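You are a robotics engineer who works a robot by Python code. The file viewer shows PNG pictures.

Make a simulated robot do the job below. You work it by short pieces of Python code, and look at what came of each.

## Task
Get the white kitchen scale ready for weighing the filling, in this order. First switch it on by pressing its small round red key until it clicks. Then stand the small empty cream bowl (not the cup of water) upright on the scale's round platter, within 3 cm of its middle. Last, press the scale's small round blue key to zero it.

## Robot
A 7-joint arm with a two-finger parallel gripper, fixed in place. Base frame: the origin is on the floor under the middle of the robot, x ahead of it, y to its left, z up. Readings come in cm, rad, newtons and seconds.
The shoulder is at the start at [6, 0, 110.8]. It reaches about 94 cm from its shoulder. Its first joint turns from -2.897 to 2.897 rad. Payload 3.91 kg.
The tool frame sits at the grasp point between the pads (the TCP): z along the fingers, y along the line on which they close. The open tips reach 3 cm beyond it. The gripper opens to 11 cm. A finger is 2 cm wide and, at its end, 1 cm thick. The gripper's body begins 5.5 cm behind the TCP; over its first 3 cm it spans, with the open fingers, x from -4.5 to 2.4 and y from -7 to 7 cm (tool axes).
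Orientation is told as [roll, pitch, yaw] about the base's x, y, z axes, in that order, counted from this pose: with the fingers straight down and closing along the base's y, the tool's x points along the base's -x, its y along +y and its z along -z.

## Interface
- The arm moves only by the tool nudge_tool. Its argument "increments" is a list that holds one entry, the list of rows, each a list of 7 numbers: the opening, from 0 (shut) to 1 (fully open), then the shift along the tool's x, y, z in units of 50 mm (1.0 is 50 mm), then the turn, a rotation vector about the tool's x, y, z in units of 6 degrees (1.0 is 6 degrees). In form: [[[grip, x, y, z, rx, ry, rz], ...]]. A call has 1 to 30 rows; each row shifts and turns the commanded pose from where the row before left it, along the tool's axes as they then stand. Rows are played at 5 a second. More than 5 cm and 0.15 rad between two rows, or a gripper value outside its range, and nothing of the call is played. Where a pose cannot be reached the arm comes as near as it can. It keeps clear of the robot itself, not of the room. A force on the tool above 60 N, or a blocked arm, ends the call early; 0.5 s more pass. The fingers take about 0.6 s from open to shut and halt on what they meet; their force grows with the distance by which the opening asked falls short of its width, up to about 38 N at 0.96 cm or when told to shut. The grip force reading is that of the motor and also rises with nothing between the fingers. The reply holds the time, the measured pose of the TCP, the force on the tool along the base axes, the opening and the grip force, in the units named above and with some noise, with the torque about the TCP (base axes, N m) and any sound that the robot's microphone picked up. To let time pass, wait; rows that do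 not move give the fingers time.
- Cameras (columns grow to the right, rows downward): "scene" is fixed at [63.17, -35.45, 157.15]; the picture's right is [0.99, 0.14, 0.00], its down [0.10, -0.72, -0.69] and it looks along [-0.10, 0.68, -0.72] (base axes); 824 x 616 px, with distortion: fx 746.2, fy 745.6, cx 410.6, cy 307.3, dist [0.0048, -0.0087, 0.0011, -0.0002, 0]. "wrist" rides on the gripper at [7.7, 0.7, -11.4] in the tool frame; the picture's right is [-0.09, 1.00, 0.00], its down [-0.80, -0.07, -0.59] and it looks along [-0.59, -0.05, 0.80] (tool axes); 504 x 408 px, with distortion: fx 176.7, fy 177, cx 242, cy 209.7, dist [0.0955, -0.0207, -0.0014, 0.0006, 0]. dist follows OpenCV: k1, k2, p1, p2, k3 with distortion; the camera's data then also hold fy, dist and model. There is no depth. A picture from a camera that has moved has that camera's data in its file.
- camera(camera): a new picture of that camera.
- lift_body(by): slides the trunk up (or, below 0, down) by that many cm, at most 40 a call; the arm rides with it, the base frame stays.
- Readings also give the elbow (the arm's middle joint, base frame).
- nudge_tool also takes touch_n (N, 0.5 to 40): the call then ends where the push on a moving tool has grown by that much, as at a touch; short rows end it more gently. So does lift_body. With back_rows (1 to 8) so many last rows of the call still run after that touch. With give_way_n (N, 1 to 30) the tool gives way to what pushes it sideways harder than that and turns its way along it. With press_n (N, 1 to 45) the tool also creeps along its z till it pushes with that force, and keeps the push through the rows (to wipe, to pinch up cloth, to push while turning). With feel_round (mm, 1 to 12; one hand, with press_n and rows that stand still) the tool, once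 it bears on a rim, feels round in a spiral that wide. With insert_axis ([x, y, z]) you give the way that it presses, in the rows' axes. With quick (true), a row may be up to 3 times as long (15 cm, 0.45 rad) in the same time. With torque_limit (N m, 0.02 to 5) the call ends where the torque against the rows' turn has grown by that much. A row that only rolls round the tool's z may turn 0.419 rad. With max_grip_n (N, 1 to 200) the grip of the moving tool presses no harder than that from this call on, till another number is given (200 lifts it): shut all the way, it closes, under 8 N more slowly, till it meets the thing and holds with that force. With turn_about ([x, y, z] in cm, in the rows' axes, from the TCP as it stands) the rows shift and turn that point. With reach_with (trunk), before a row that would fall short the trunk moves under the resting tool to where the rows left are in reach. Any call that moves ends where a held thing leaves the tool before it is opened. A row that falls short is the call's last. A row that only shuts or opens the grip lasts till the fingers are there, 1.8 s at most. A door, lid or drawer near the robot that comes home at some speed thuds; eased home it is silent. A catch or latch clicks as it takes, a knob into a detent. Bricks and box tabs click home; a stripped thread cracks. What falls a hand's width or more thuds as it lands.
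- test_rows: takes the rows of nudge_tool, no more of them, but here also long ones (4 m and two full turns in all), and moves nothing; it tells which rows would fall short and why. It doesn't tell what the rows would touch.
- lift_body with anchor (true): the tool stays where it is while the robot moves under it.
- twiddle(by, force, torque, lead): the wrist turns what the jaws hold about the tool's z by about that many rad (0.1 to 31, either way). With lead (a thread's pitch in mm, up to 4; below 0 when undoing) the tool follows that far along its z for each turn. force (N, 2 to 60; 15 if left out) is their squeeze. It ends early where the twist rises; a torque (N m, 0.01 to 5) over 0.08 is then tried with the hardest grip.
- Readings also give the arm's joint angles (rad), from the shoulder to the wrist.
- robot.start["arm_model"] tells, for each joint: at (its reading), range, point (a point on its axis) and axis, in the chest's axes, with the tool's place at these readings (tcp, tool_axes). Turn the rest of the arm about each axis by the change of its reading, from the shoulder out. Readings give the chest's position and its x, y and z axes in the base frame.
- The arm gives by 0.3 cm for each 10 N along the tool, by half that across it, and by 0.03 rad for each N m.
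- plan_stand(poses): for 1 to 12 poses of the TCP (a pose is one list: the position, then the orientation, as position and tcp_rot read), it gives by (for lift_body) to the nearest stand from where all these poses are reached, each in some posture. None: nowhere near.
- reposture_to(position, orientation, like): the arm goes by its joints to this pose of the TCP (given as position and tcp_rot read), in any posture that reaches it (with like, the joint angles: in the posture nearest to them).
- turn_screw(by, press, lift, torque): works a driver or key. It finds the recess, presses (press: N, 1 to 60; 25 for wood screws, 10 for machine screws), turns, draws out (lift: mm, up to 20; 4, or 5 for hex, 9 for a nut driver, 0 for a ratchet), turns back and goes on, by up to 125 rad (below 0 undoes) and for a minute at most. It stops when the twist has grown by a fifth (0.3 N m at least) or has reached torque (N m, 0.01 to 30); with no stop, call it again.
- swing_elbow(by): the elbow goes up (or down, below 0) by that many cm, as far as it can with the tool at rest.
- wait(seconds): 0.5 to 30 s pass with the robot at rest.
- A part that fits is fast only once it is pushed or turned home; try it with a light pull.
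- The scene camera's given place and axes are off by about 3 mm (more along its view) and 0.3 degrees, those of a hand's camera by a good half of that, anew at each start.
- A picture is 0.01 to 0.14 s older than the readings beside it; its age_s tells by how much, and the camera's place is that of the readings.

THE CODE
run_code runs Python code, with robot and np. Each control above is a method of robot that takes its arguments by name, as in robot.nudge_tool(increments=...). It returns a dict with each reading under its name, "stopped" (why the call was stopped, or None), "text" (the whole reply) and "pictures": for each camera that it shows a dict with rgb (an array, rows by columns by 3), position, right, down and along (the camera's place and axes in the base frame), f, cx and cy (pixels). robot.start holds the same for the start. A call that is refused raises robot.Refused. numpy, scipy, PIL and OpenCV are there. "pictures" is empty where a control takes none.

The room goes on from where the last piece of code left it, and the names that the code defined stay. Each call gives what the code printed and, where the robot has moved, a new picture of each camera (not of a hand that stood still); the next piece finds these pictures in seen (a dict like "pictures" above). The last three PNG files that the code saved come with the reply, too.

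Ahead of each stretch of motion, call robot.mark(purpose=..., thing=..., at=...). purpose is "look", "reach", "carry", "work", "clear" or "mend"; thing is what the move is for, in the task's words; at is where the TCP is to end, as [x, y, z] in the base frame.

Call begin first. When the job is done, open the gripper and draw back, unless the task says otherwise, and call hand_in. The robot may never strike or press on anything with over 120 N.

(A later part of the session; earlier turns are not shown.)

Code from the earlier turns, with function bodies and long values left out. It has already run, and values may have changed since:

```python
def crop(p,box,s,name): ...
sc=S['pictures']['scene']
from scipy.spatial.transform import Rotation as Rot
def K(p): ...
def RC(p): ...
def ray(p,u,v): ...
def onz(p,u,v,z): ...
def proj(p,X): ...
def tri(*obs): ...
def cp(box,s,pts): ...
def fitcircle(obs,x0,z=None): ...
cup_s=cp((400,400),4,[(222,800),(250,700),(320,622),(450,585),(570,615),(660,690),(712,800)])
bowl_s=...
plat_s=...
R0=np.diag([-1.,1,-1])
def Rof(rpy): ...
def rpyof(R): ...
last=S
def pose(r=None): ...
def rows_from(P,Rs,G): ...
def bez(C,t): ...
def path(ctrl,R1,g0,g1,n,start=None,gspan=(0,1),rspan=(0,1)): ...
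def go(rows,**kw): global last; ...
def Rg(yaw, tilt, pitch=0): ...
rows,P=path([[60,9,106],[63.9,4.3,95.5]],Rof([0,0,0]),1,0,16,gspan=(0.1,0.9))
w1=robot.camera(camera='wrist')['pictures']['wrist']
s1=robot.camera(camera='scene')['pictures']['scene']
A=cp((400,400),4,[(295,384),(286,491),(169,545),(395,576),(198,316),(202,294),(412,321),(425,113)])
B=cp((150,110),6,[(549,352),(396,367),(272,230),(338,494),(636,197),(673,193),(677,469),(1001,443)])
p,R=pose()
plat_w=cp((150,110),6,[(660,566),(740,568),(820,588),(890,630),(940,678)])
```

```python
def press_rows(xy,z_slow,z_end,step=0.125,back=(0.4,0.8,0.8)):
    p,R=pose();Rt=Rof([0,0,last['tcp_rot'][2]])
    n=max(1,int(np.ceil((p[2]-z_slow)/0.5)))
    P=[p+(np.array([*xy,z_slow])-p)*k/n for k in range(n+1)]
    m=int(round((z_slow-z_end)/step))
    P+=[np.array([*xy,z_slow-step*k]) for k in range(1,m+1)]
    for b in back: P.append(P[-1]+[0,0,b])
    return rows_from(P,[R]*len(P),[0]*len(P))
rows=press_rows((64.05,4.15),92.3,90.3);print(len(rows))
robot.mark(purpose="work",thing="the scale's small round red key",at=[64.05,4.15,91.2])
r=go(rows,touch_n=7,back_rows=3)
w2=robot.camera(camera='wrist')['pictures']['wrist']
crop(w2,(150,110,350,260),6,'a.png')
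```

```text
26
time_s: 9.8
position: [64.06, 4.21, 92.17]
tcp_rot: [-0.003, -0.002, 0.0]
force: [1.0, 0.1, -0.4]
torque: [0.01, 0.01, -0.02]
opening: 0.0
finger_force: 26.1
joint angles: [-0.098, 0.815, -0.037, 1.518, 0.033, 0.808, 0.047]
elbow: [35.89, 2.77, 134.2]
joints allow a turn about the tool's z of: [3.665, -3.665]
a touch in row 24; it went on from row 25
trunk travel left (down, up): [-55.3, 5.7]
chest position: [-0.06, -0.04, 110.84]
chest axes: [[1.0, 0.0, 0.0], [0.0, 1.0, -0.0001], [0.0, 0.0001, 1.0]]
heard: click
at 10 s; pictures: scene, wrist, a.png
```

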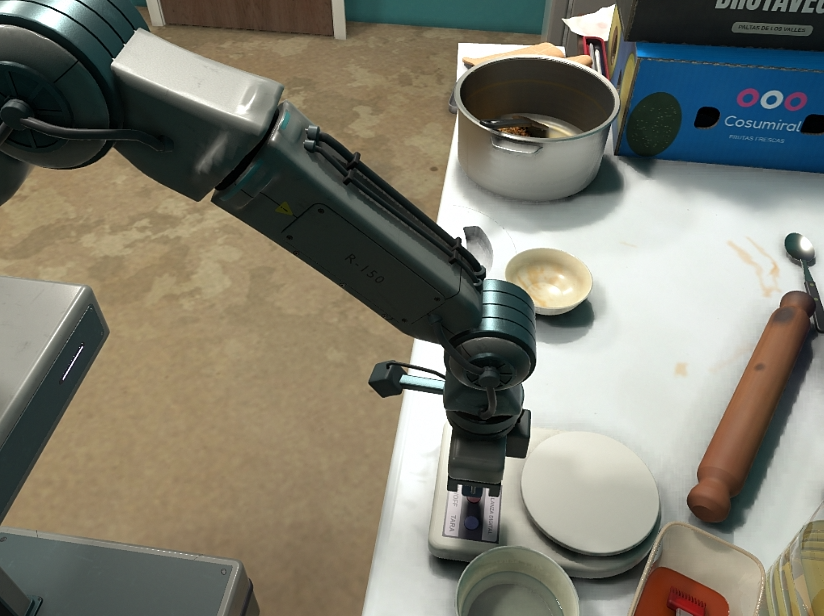

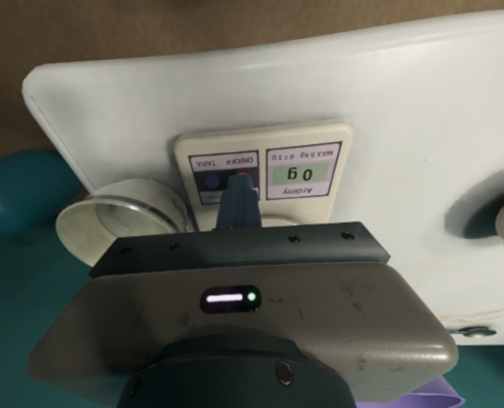

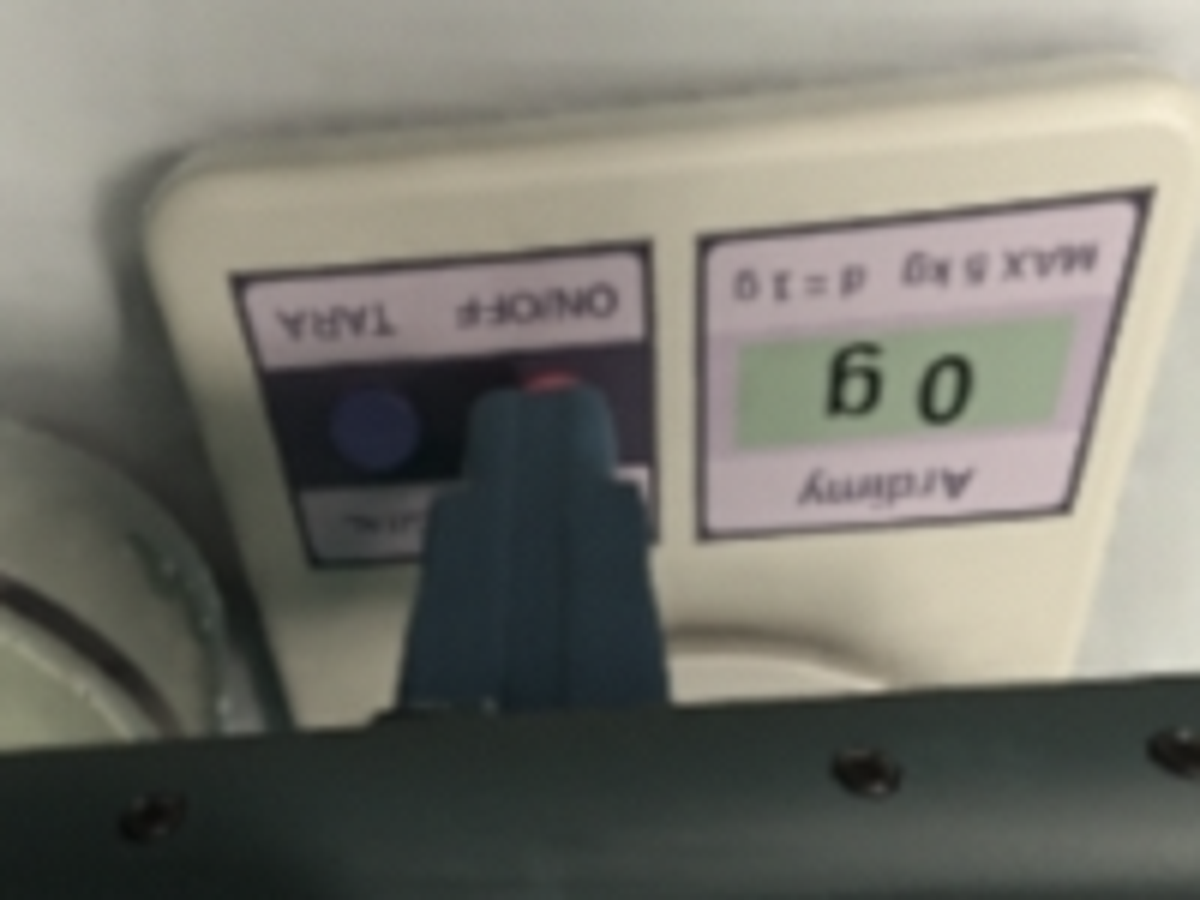

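```python
bowl_w=cp((410,150),9,[(840,322),(720,420),(620,525),(565,620),(563,690),(600,755),(680,796),(800,803)])
print('bowl',fitcircle([(sc,bowl_s),(w1,bowl_w)],[71,36,5.6,90]))
# silhouette rays as tangent lines in the (r,z) plane
def tang(p,uv,c):
    o,d=ray(p,*uv)
    return [round(float(np.linalg.norm((o+d*(z-o[2])/d[2])[:2]-c)),2) for z in (85.5,86,86.5,87,87.5,88,88.5,89)]
c=np.array([70.72,36.5])
for uv in cp((420,180),5,[(650,676),(560,657),(490,610),(455,560),(740,660),(800,618)]): print(tang(sc,uv,c))
for uv in cp((410,150),9,[(492,540),(540,400),(680,275),(830,175)]): print('w',tang(w1,uv,c))
# better key heights from the two wrist views
B2=cp((150,110),6,[(376,429),(229,274),(654,239),(696,237),(699,543),(1074,514),(1156,187)])
B1=cp((150,110),6,[(396,367),(272,230),(636,197),(673,193),(677,469),(1001,443),(1062,153)])
for x,y in zip(B1,B2): print(onz(w1,*x,87.6).round(2),onz(w2,*y,87.6).round(2),tri((w1,*x),(w2,*y)))
```

```text
bowl (array([70.98, 36.92,  5.91, 88.85]), np.float64(2.06))
[3.05, 3.51, 3.96, 4.43, 4.9, 5.37, 5.84, 6.32]
[2.99, 3.44, 3.89, 4.35, 4.82, 5.29, 5.76, 6.24]
[3.59, 3.8, 4.06, 4.36, 4.69, 5.05, 5.43, 5.83]
[4.49, 4.47, 4.5, 4.59, 4.74, 4.93, 5.16, 5.43]
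[3.77, 4.0, 4.26, 4.57, 4.9, 5.26, 5.65, 6.04]
[4.79, 4.75, 4.77, 4.84, 4.96, 5.13, 5.34, 5.59]
w [4.53, 4.62, 4.83, 5.17, 5.59, 6.1, 6.66, 7.27]
w [3.58, 4.11, 4.7, 5.34, 6.0, 6.68, 7.37, 8.07]
w [2.95, 3.68, 4.42, 5.15, 5.89, 6.63, 7.37, 8.11]
w [2.92, 3.61, 4.33, 5.05, 5.78, 6.51, 7.24, 7.98]
[64.49  1.03 87.6 ] [64.37  1.18 87.6 ] (array([65.46,  0.63, 85.4 ]), [0.04, 0.04])
[61.76 -0.7  87.6 ] [61.65 -0.53 87.6 ] (array([62.75, -1.67, 84.27]), [0.01, 0.01])
[61.72  5.81 87.6 ] [61.65  5.89 87.6 ] (array([61.89,  5.88, 86.94]), [0.05, 0.05])
[61.72  6.46 87.6 ] [61.68  6.51 87.6 ] (array([61.73,  6.49, 87.5 ]), [0.03, 0.03])
[67.2   6.45 87.6 ] [67.11  6.55 87.6 ] (array([67.49,  6.55, 87.06]), [0.06, 0.06])
[67.2  12.93 87.6 ] [67.09 12.99 87.6 ] (array([67.26, 13.05, 87.41]), [0.06, 0.06])
[61.75 12.97 87.6 ] [61.66 12.94 87.6 ] (array([61.87, 13.19, 87.08]), [0.03, 0.03])
at 10 s; pictures: none, as the robot has not moved
```

```python
yaw=np.radians(-30);tilt=np.radians(27)
Rb=Rg(yaw,tilt);inw=np.array([-np.sin(yaw),np.cos(yaw),0])
cb=np.array([71.0,36.7,89.3])
grasp=cb-inw*5.55-Rb[:,2]*1.0
pre=grasp-Rb[:,2]*5
print(grasp,pre)
rows,P=path([[64.06,4.6,98],pre+[-0.5,-8,3.5],pre],Rb,0,0.33,13,gspan=(0.25,0.9),rspan=(0.08,1))
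print(P.round(1));t=robot.test_rows(increments=[rows])['text'];print(t)
if 'every row' in t:
    robot.mark(purpose="reach",thing="the small empty cream bowl",at=[float(x) for x in grasp])
    r=go(rows)
    w3=robot.camera(camera='wrist')['pictures']['wrist']; s3=robot.camera(camera='scene')['pictures']['scene']
    crop(w3,(180,90,380,250),6,'a.png'); crop(s3,(420,180,640,360),5,'b.png')
```

```text
[67.99800475 31.5003917  90.19100652] [66.8630285  29.53455517 94.64603915]
[[64.1  4.2 92.2]
 [64.1  4.4 93. ]
 [64.2  5.1 94.2]
 [64.4  6.7 95.3]
 [64.6  9.  96.1]
 [65.  11.6 96.7]
 [65.3 14.6 96.9]
 [65.7 17.6 97. ]
 [66.  20.5 96.8]
 [66.3 23.2 96.4]
 [66.5 25.6 95.9]
 [66.7 27.4 95.4]
 [66.8 28.8 95. ]
 [66.9 29.5 94.6]]
every row is in reach
time_s: 12.9
position: [66.88, 29.67, 94.79]
tcp_rot: [0.472, -0.001, -0.522]
force: [0.3, -0.3, 0.4]
torque: [0.01, 0.01, 0.07]
opening: 3.59
finger_force: 0.1
joint angles: [-0.297, 0.857, 0.11, 1.422, 0.426, 0.534, 0.543]
elbow: [35.68, 9.7, 133.0]
joints allow a turn about the tool's z of: [2.793, -4.538]
trunk travel left (down, up): [-55.3, 5.7]
chest position: [-0.05, -0.04, 110.85]
chest axes: [[1.0, 0.0, 0.0], [0.0, 1.0, -0.0001], [0.0, 0.0001, 1.0]]
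at 13 s; pictures: scene, wrist, a.png, b.png
```

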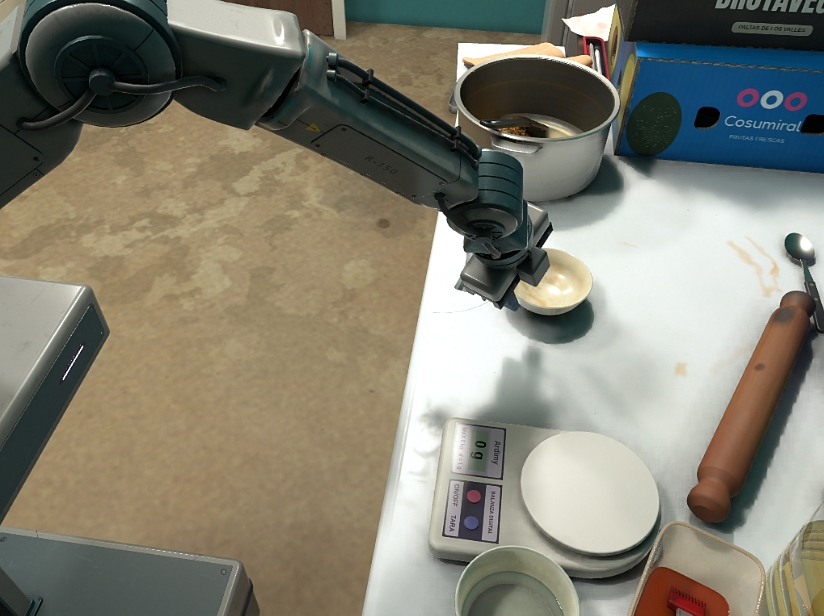

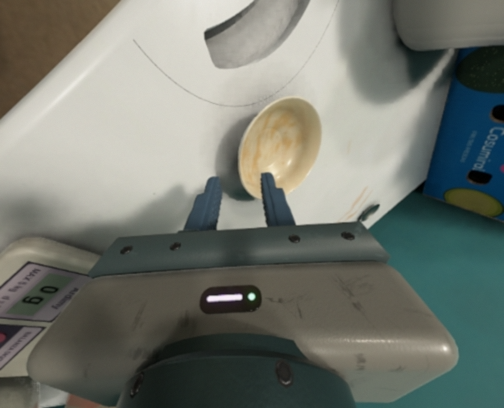

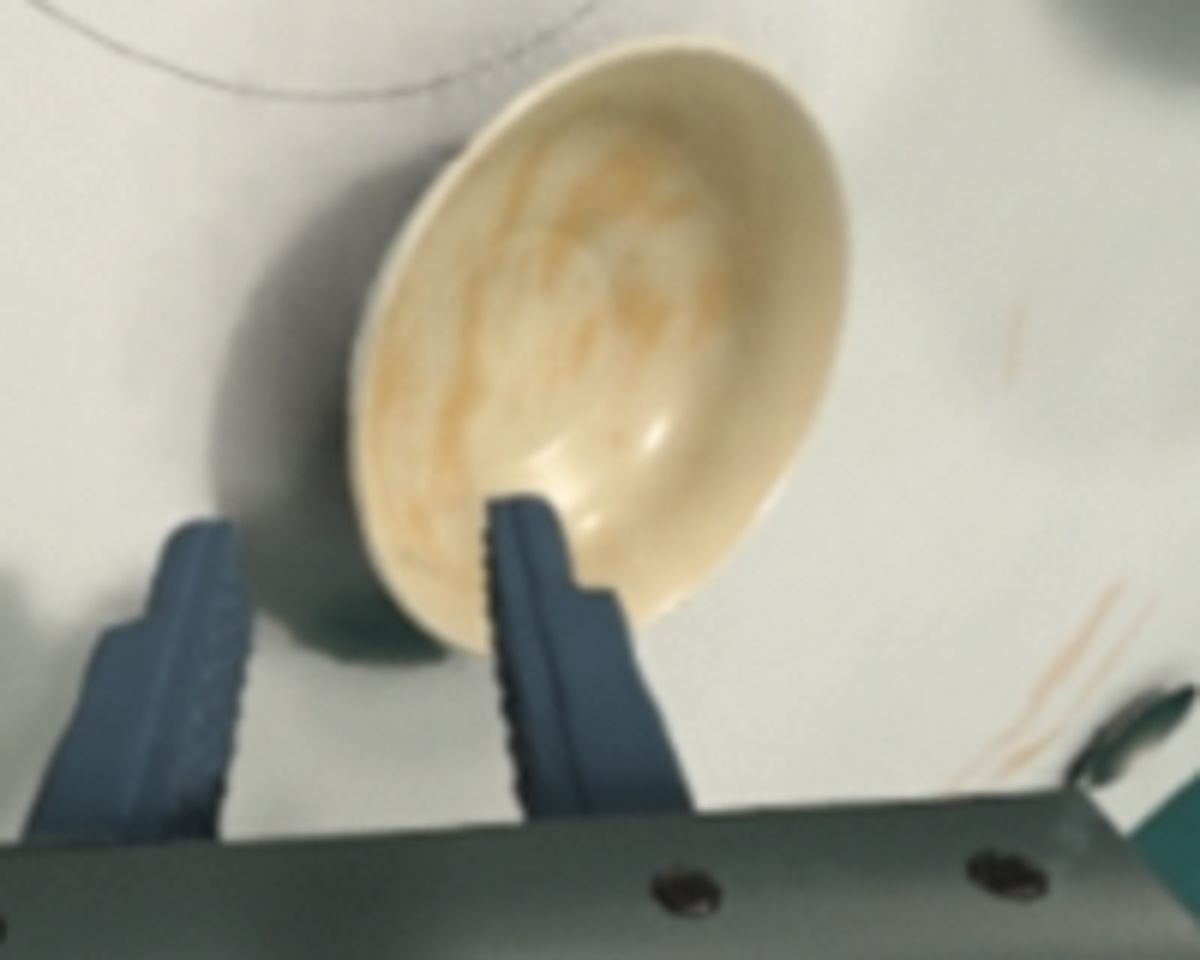

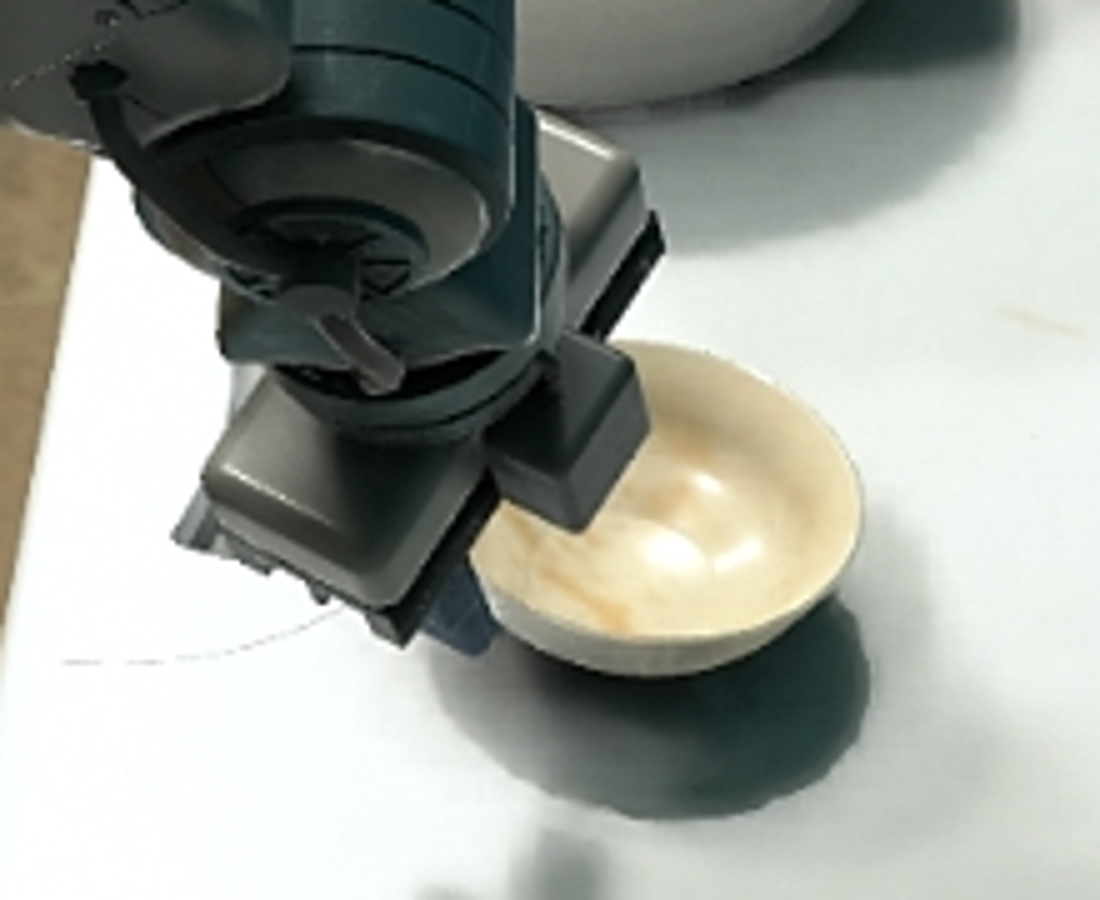

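```python
bw3=cp((180,90),6,[(680,34),(775,68),(835,160),(851,270),(825,410),(765,525),(680,605),(470,652),(400,605),(358,520),(349,400),(378,280),(450,168),(560,70)])
print('both',fitcircle([(sc,bowl_s),(w3,bw3)],[71,36,5.6,90]))
print('wrists',fitcircle([(w1,bowl_w),(w3,bw3)],[71,36,5.6,90]))
for z in (88.5,89,89.5,90): print(z,fitcircle([(w3,bw3)],[71,36,5.6],z))
print('recess',tri((sc,454,287.5),(w3,204,33)),tri((sc,470,291.5),(w3,216,67)), 'arc end',tri((sc,432,312),(w3,133,39)))
p,R=pose()
for t in ([1,-1.8,3],[1,1.8,3]): print(t,(proj(w3,p+R@t)[0]-[180,90]+.5)*6)
crop(w1,(70,160,210,260),8,'a.png')
```

```text
both (array([70.73, 36.46,  5.58, 89.54]), np.float64(0.64))
wrists (array([71.29, 36.79,  5.8 , 88.74]), np.float64(0.45))
88.5 (array([71.51, 36.89,  5.89]), np.float64(0.46))
89 (array([71.11, 36.67,  5.72]), np.float64(0.46))
89.5 (array([70.71, 36.45,  5.54]), np.float64(0.46))
90 (array([70.3 , 36.23,  5.37]), np.float64(0.46))
recess (array([58.88, 36.52, 85.88]), [0.26, 0.26]) (array([61.01, 36.03, 85.94]), [0.18, 0.18]) arc end (array([56.45, 31.91, 85.42]), [0.25, 0.25])
[1, -1.8, 3] [247.32988094 506.72747622]
[1, 1.8, 3] [492.4833414  486.58084069]
at 13 s; pictures: a.png
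```

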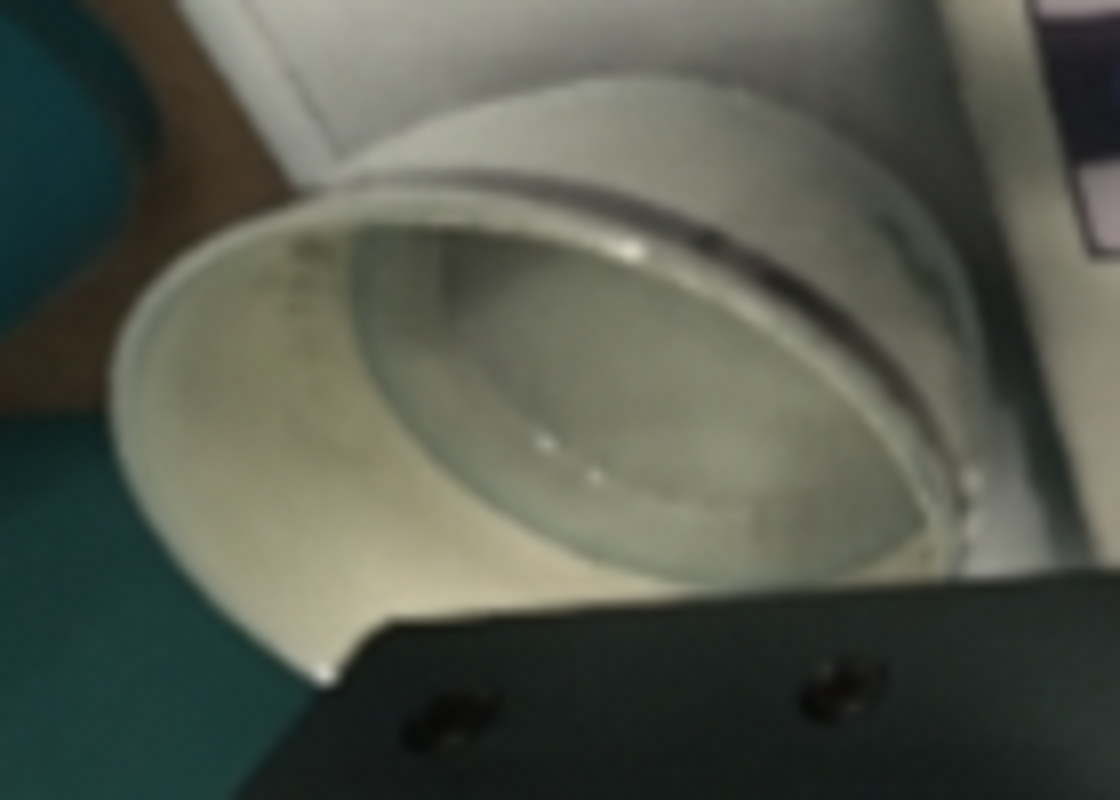

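```python
cup_w1=cp((70,160),8,[(110,390),(160,285),(280,205),(420,188),(600,218),(780,305),(900,430),(955,540),(150,520),(250,635)])
print('cup',fitcircle([(sc,cup_s),(w1,cup_w1)],[68,-8,5,92]))
cb=np.array([71.03,36.65,89.1])
grasp=cb-inw*5.5-Rb[:,2]*1.0
rows,P=path([grasp],Rb,0.33,0.24,7)
robot.mark(purpose="reach",thing="the small empty cream bowl",at=[float(x) for x in grasp])
r=go(rows,touch_n=4)
print(grasp)
if r['stopped'] is None and np.linalg.norm(pose()[0]-grasp)<0.5:
    r=go([[0,0,0,0,0,0,0]]*3,max_grip_n=25)
w4=robot.camera(camera='wrist')['pictures']['wrist']; s4=robot.camera(camera='scene')['pictures']['scene']
crop(w4,(180,90,380,250),6,'a.png'); crop(s4,(420,180,640,360),5,'b.png')
```

```text
cup (array([68.63, -7.74,  5.32, 91.67]), np.float64(0.75))
time_s: 15.4
position: [68.12, 31.46, 90.01]
tcp_rot: [0.469, 0.0, -0.52]
force: [-0.3, -0.3, 0.0]
torque: [-0.01, 0.01, 0.03]
opening: 2.7
finger_force: 0.1
joint angles: [-0.321, 0.979, 0.11, 1.332, 0.426, 0.501, 0.545]
elbow: [37.62, 11.2, 128.87]
joints allow a turn about the tool's z of: [2.793, -4.538]
trunk travel left (down, up): [-55.3, 5.7]
chest position: [-0.04, -0.02, 110.85]
chest axes: [[1.0, 0.0, -0.0002], [0.0, 1.0, -0.0003], [0.0002, 0.0003, 1.0]]
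[68.05300475 31.49369297 89.99100652]
time_s: 17.0
position: [68.11, 31.33, 90.1]
tcp_rot: [0.47, 0.003, -0.525]
force: [-0.7, -0.6, 3.2]
mean force: [-0.21, 0.17, 1.16]
torque: [0.01, -0.1, -0.02]
opening: 0.28
finger_force: 23.0
joint angles: [-0.321, 0.977, 0.108, 1.332, 0.428, 0.501, 0.548]
elbow: [37.62, 11.2, 128.87]
joints allow a turn about the tool's z of: [2.793, -4.538]
trunk travel left (down, up): [-55.3, 5.7]
chest position: [-0.08, -0.04, 110.85]
chest axes: [[1.0, 0.0001, 0.0002], [-0.0001, 1.0, -0.0001], [-0.0002, 0.0001, 1.0]]
at 17 s; pictures: scene, wrist, a.png, b.png
```

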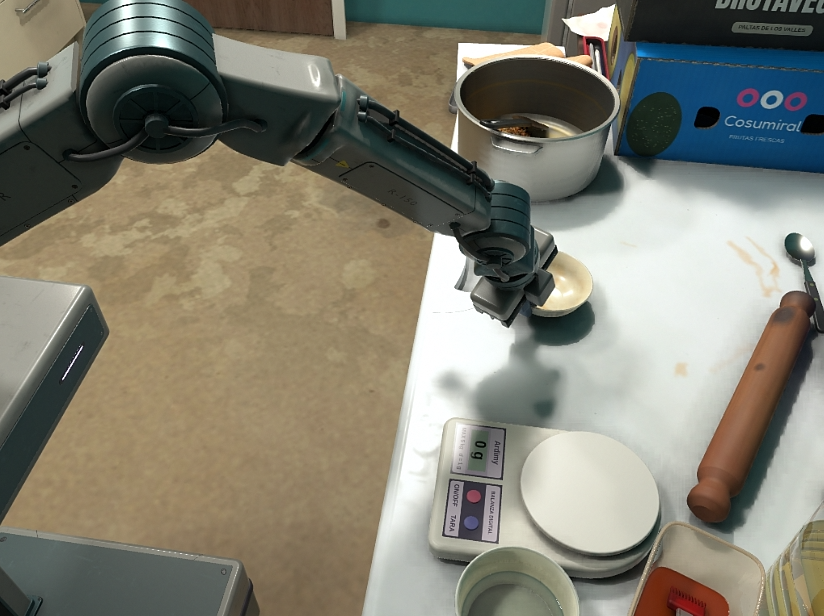

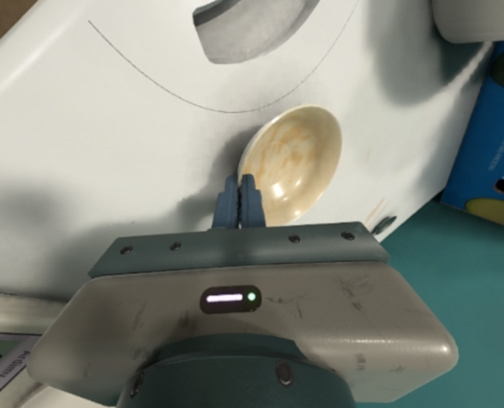

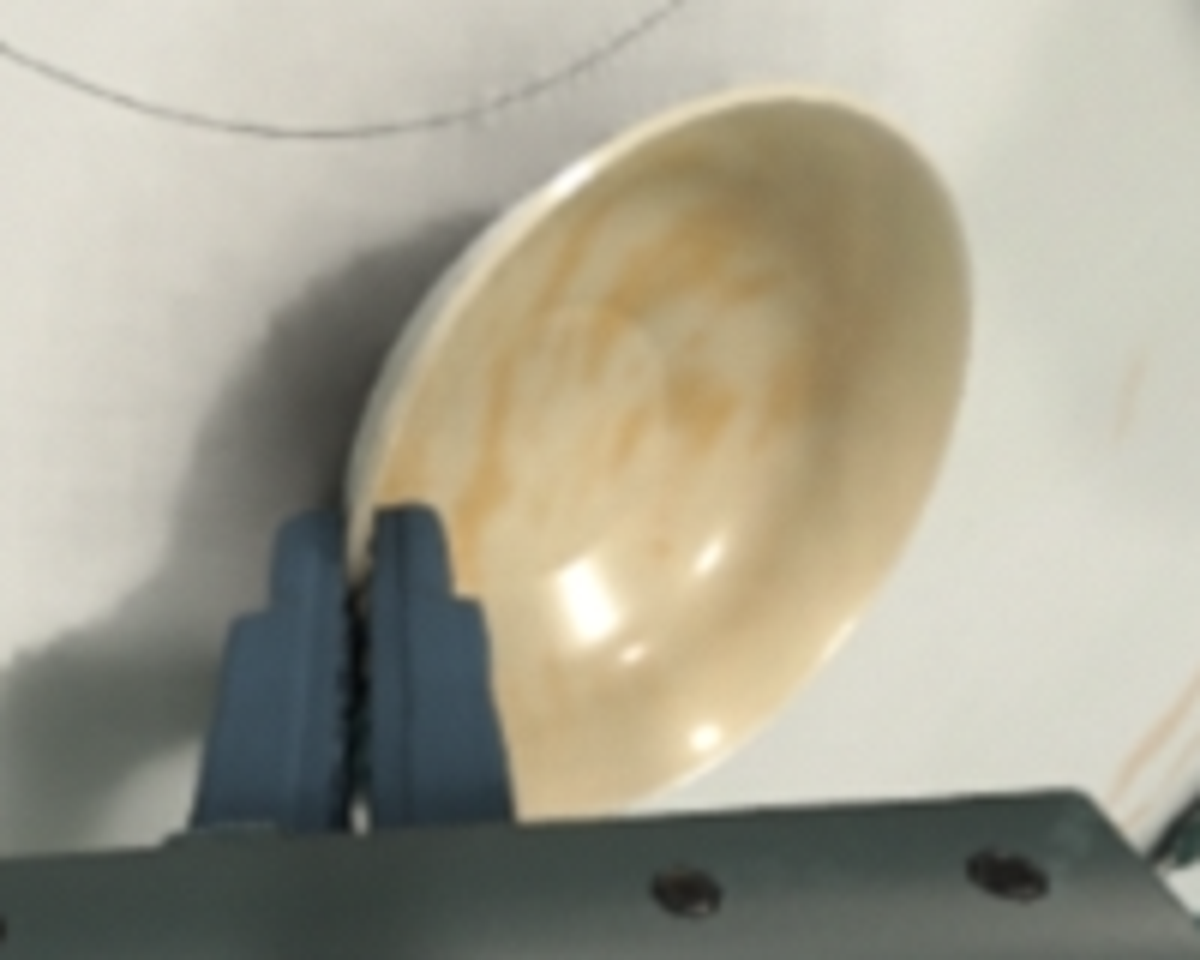

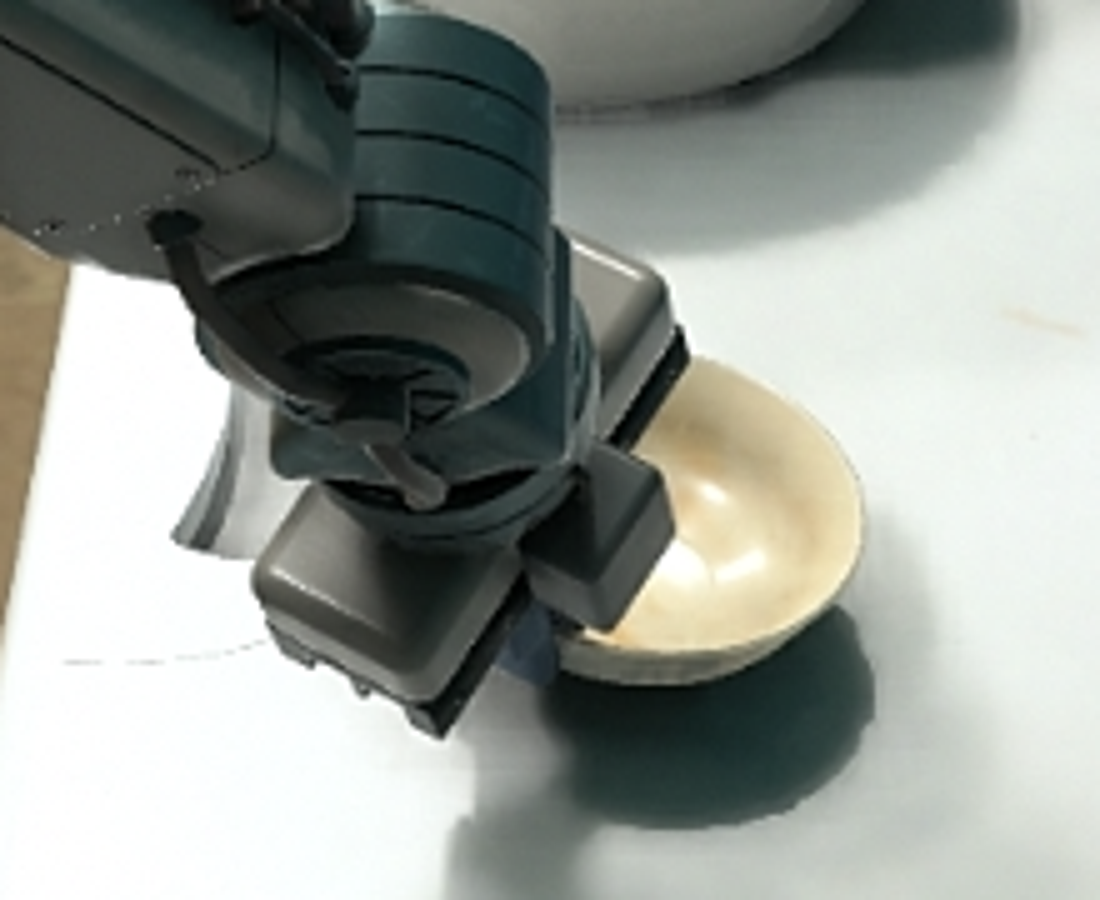

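```python
place=np.array([72.76,1.4,93.65])
rows,P=path([[68.1,31,100],[72.6,3.0,101.5],place+[0,0,1.9]],Rb,0,0,17)
print(P.round(1));t=robot.test_rows(increments=[rows])['text'];print(t)
if 'every row' in t:
    robot.mark(purpose="carry",thing="the small empty cream bowl",at=[float(x) for x in place])
    r=go(rows)
    w5=robot.camera(camera='wrist')['pictures']['wrist']; s5=robot.camera(camera='scene')['pictures']['scene']
    crop(w5,(180,90,380,250),6,'a.png'); crop(s5,(420,360,700,600),4,'b.png')
```

```text
[[68.1 31.3 90.1]
 [68.1 31.3 90.8]
 [68.2 30.9 92. ]
 [68.3 30.1 93.3]
 [68.5 28.7 94.7]
 [68.8 26.8 95.9]
 [69.2 24.5 97. ]
 [69.6 21.8 97.8]
 [70.  19.  98.4]
 [70.5 16.2 98.8]
 [70.9 13.3 99. ]
 [71.4 10.6 99. ]
 [71.8  8.  98.8]
 [72.1  5.8 98.4]
 [72.4  3.9 97.8]
 [72.6  2.5 97. ]
 [72.7  1.7 96.2]
 [72.8  1.4 95.6]]
every row is in reach
time_s: 20.9
position: [72.65, 1.45, 95.37]
tcp_rot: [0.469, 0.0, -0.524]
force: [-0.1, 0.9, -0.1]
torque: [-0.08, 0.04, -0.01]
opening: 0.28
finger_force: 23.2
joint angles: [0.199, 0.904, 0.161, 1.312, 0.435, 0.782, 0.124]
elbow: [37.39, -5.6, 131.5]
joints allow a turn about the tool's z of: [3.142, -4.014]
trunk travel left (down, up): [-55.3, 5.7]
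chest position: [-0.05, -0.04, 110.85]
chest axes: [[1.0, 0.0, -0.0001], [0.0, 1.0, -0.0001], [0.0001, 0.0001, 1.0]]
at 21 s; pictures: scene, wrist, a.png, b.png
```

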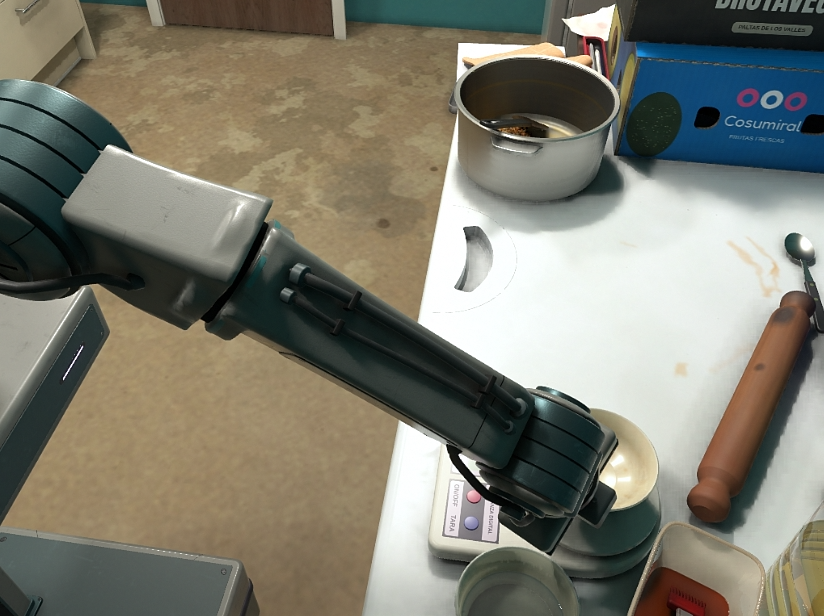

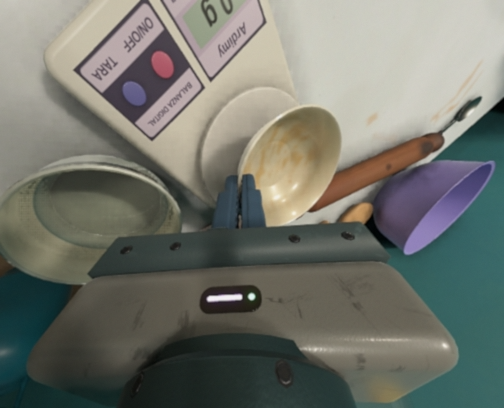

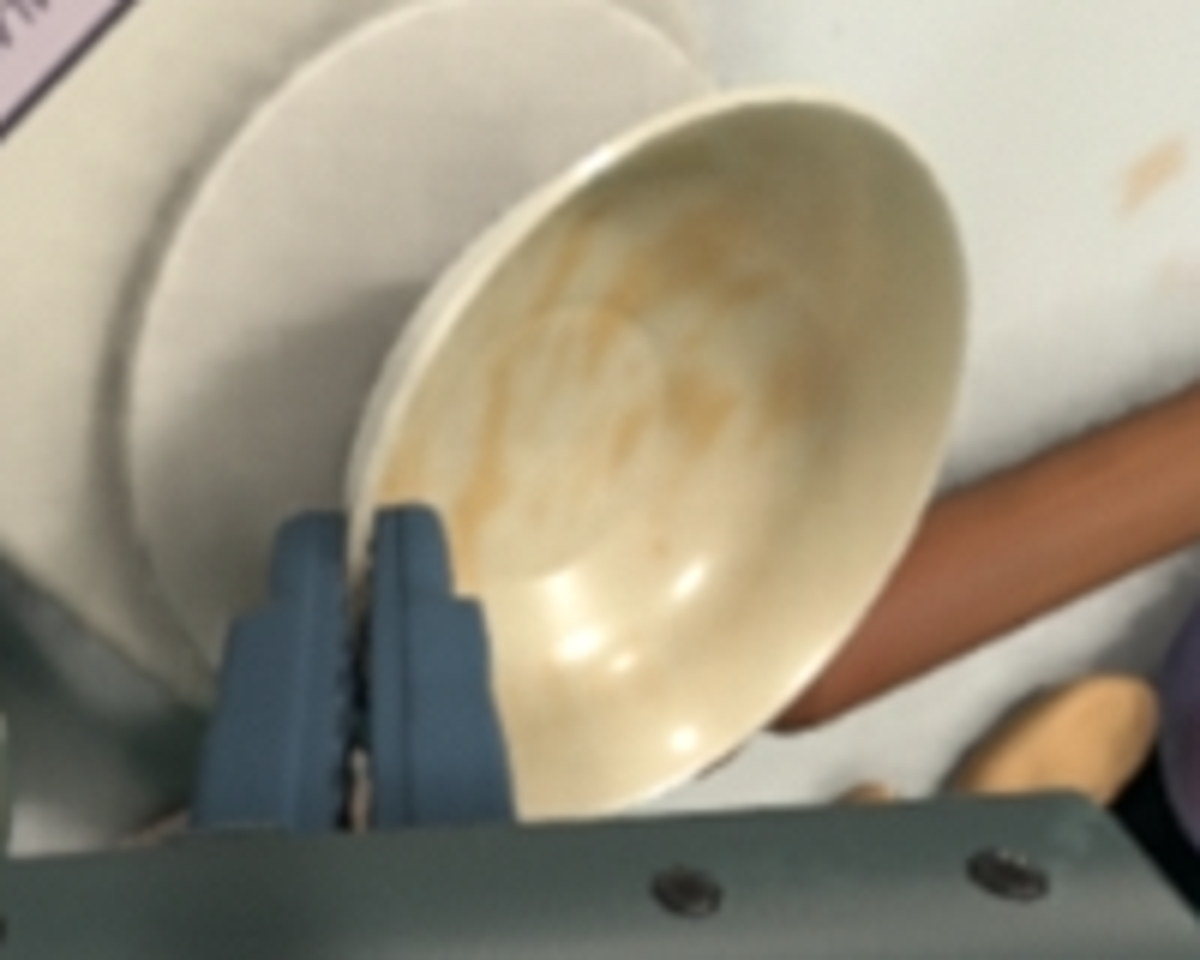

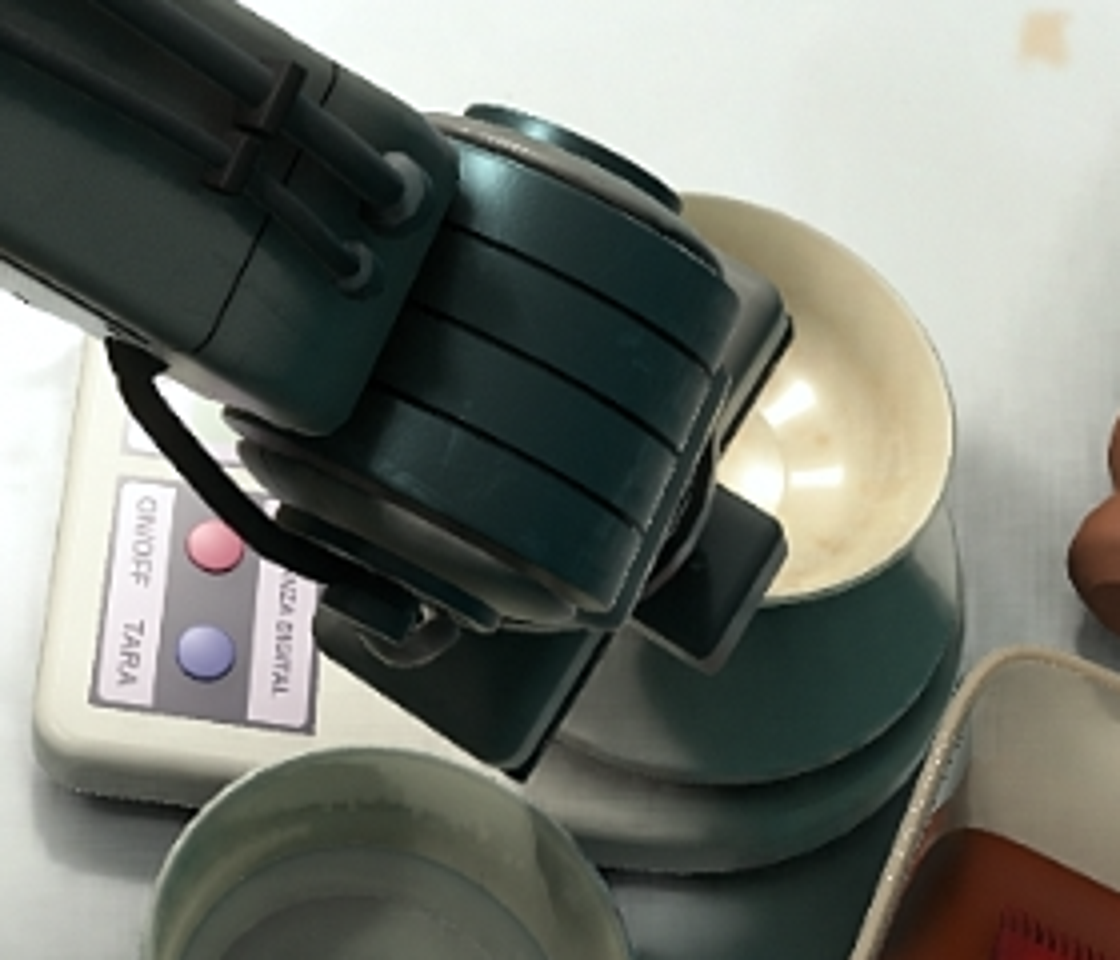

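```python
pw5=cp((180,90),6,[(700,70),(620,8),(420,5),(310,62),(215,165),(150,300),(131,420),(142,540),(190,640)])
print('plat',fitcircle([(sc,plat_s),(w5,pw5)],[76,6,7,89]),fitcircle([(w1,plat_w),(w5,pw5)],[76,6,7,89]))
print('blue',tri((w5,133.5,93.5),(w1,*B1[0]),(w2,*B2[0])),onz(w5,133.5,93.5,87.8),onz(w5,162.5,64.5,87.8))
bw5=cp((180,90),6,[(780,85),(880,117),(945,200),(970,310),(950,460),(885,595),(780,720),(660,800),(640,125),(540,200),(440,330),(375,480)])
bs5=cp((420,360),4,[(700,191),(790,215),(880,283),(940,370),(955,450),(920,535),(850,587),(780,604)])
print('bowl',fitcircle([(s5,bs5),(w5,bw5)],[76,6,5.6,94]))
p,R=pose()
P=[p]+[np.array([p[0]+0.1,p[1],z]) for z in np.r_[p[2]-0.3,p[2]-0.6,np.arange(p[2]-0.85,92.6,-0.13)]]
rows=rows_from(P,[R]*len(P),[0]*len(P));print(len(rows))
r=go(rows,touch_n=3)
w6=robot.camera(camera='wrist')['pictures']['wrist']
crop(w6,(100,0,380,250),4,'a.png')
```

```text
plat (array([75.6 ,  5.94,  6.78, 89.51]), np.float64(1.17)) (array([76.12,  6.21,  6.98, 88.47]), np.float64(0.45))
blue (array([64.48,  1.08, 87.49]), [0.01, 0.08, 0.08]) [64.45936675  1.08585992 87.8       ] [64.48089378  4.08581906 87.8       ]
bowl (array([75.72,  6.42,  5.57, 94.46]), np.float64(1.17))
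17
time_s: 23.6
position: [72.76, 1.44, 93.76]
tcp_rot: [0.476, -0.006, -0.526]
force: [-0.1, 0.1, 1.2]
torque: [-0.01, 0.0, 0.0]
opening: 0.28
finger_force: 23.0
joint angles: [0.206, 0.927, 0.169, 1.319, 0.442, 0.749, 0.105]
elbow: [38.22, -5.91, 130.45]
joints allow a turn about the tool's z of: [3.142, -4.014]
trunk travel left (down, up): [-55.3, 5.7]
chest position: [-0.06, -0.04, 110.84]
chest axes: [[1.0, 0.0, 0.0], [0.0, 1.0, 0.0], [0.0, 0.0, 1.0]]
stopped in row 11: the force on the tool changed by as much as was asked; the commanded pose now lies on the row's line, as far along as the tool got
at 24 s; pictures: scene, wrist, a.png
```

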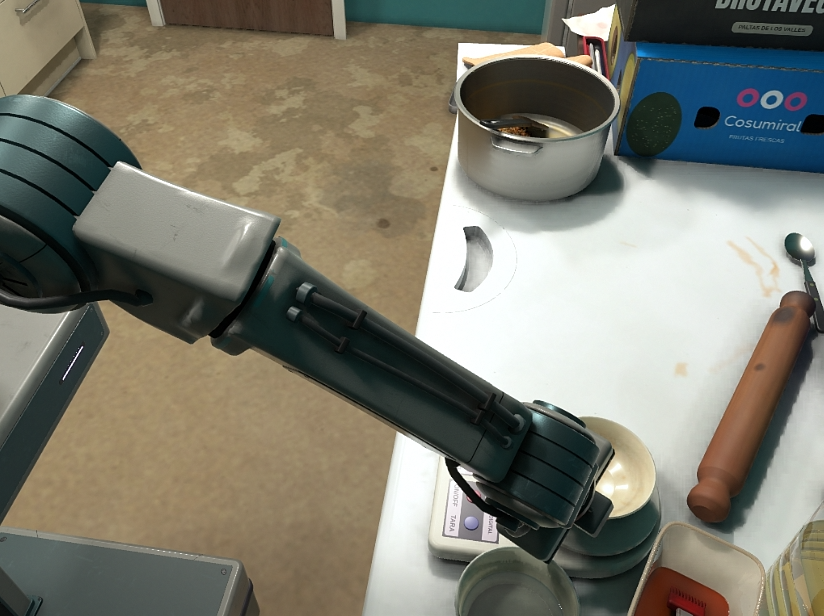

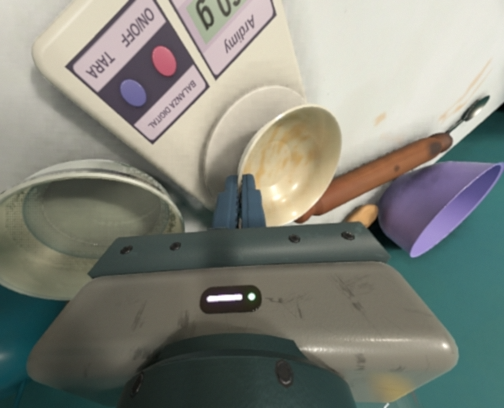

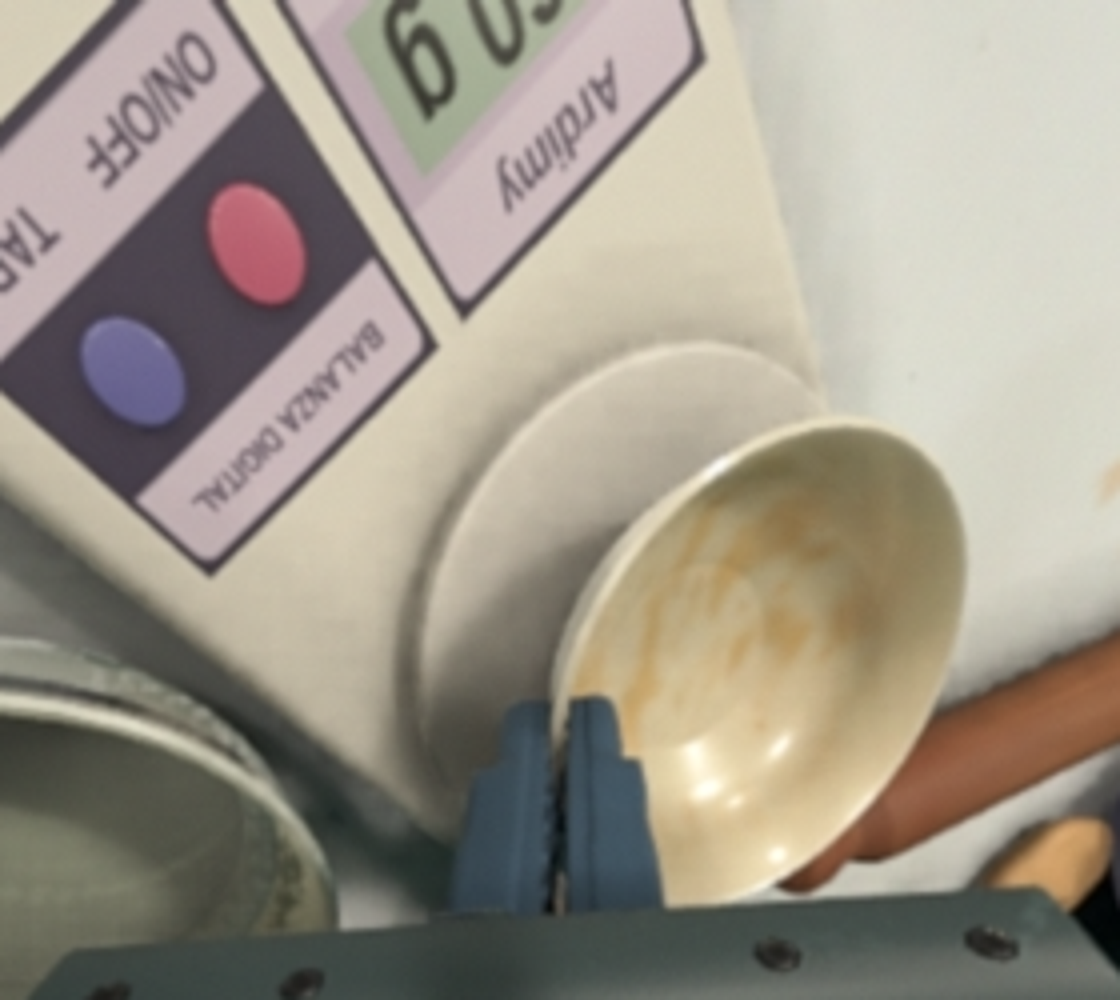

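```python
p,R=pose()
blue=np.array([64.2,1.15])
Rk=Rof([0,0,np.radians(-10)])
ctrl=[p-R[:,2]*7.5,np.array([64.6,0.6,100.5]),np.array([*blue,93.0])]
rows,P=path(ctrl,Rk,0.22,0,14,gspan=(0.45,0.9),rspan=(0.2,0.95))
# clearance of fingers from bowl and cup along the rows
th=np.linspace(0,2*np.pi,180);cbw=np.array([75.8,6.4])
bowlpts=np.vstack([np.c_[cbw[0]+rr*np.cos(th),cbw[1]+rr*np.sin(th),np.full_like(th,zz)] for rr,zz in((5.65,92.85),(5.35,92.85),(5.2,91.9),(4.9,91.9),(4.6,90.9),(4.2,90.9))])
cuppts=np.c_[68.6+5.4*np.cos(th),-7.7+5.4*np.sin(th),np.full_like(th,91.7)]
def boxd(Q,lo,hi): return np.linalg.norm(np.maximum(0,np.maximum(np.array(lo)-Q,Q-np.array(hi))),axis=1).min()
q,Rq=p.copy(),R.copy();mins=[]
for row in rows:
    q=q+Rq@np.array(row[1:4])*5;Rq=Rq@Rot.from_rotvec(np.array(row[4:])*np.radians(6)).as_matrix();h=row[0]*5.5
    o=[]
    for pts in (bowlpts,cuppts):
        Q=(pts-q)@Rq
        o.append(min(boxd(Q,[-1,h,-6],[1,h+1,3]),boxd(Q,[-1,-h-1,-6],[1,-h,3]),boxd(Q,[-1,h,-6],[1,h+1.6,0.5]),boxd(Q,[-1,-h-1.6,-6],[1,-h,.5]),boxd(Q,[-4.5,-8,-12],[2.4,8,-5.5])))
    mins.append(o);print(q.round(1),np.round(o,1))
t=robot.test_rows(increments=[rows])['text'];print(t)
if 'every row' in t and np.min(mins)>0.6:
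    robot.mark(purpose="clear",thing="the small empty cream bowl",at=[float(x) for x in p])
    r=go([[0.22,0,0,0,0,0,0]])
    robot.mark(purpose="reach",thing="the scale's small round blue key",at=[64.2,1.15,93.0])
    r=go(rows)
    w7=robot.camera(camera='wrist')['pictures']['wrist']; s7=robot.camera(camera='scene')['pictures']['scene']
    crop(w7,(150,110,350,260),6,'a.png'); crop(s7,(420,360,700,600),4,'b.png')
```

```text
[72.7  1.3 94.1] [0.9 2.2]
[72.5  1.  94.7] [0.9 2.2]
[72.1  0.7 95.6] [1.  2.5]
[71.5  0.4 96.5] [1.5 2.7]
[70.7  0.1 97.5] [2.4 2.8]
[69.5 -0.1 98.4] [3.3 3.3]
[68.  -0.  98.7] [3.9 3.6]
[66.6  0.2 98.3] [4.1 3.5]
[65.5  0.5 97.3] [4.4 3.1]
[64.9  0.8 96.1] [4.8 2.8]
[64.5  0.9 95. ] [5.4 2.8]
[64.3  1.1 94.1] [5.4 3. ]
[64.2  1.1 93.4] [5.4 2.8]
[64.2  1.1 93. ] [5.4 2.7]
every row is in reach
time_s: 24.2
position: [72.7, 1.42, 93.91]
tcp_rot: [0.469, 0.001, -0.526]
force: [-0.2, 0.2, 0.8]
mean force: [0.1, 0.16, 0.08]
torque: [-0.03, 0.01, 0.0]
opening: 2.37
finger_force: 0.0
joint angles: [0.202, 0.929, 0.166, 1.314, 0.438, 0.759, 0.112]
elbow: [38.22, -5.91, 130.45]
joints allow a turn about the tool's z of: [3.142, -4.014]
trunk travel left (down, up): [-55.3, 5.7]
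chest position: [-0.05, -0.04, 110.85]
chest axes: [[1.0, 0.0, -0.0001], [0.0, 1.0, 0.0], [0.0001, 0.0, 1.0]]
time_s: 27.4
position: [64.3, 1.16, 93.03]
tcp_rot: [0.002, 0.009, -0.173]
force: [0.0, 0.0, 0.0]
torque: [0.02, 0.04, 0.0]
opening: 0.02
finger_force: 10.5
joint angles: [-0.044, 0.808, -0.04, 1.501, 0.044, 0.845, 0.161]
elbow: [35.91, 1.03, 134.35]
joints allow a turn about the tool's z of: [3.491, -3.84]
trunk travel left (down, up): [-55.3, 5.7]
chest position: [-0.05, -0.03, 110.85]
chest axes: [[1.0, 0.0, -0.0001], [0.0, 1.0, -0.0001], [0.0001, 0.0001, 1.0]]
at 27 s; pictures: scene, wrist, a.png, b.png
```

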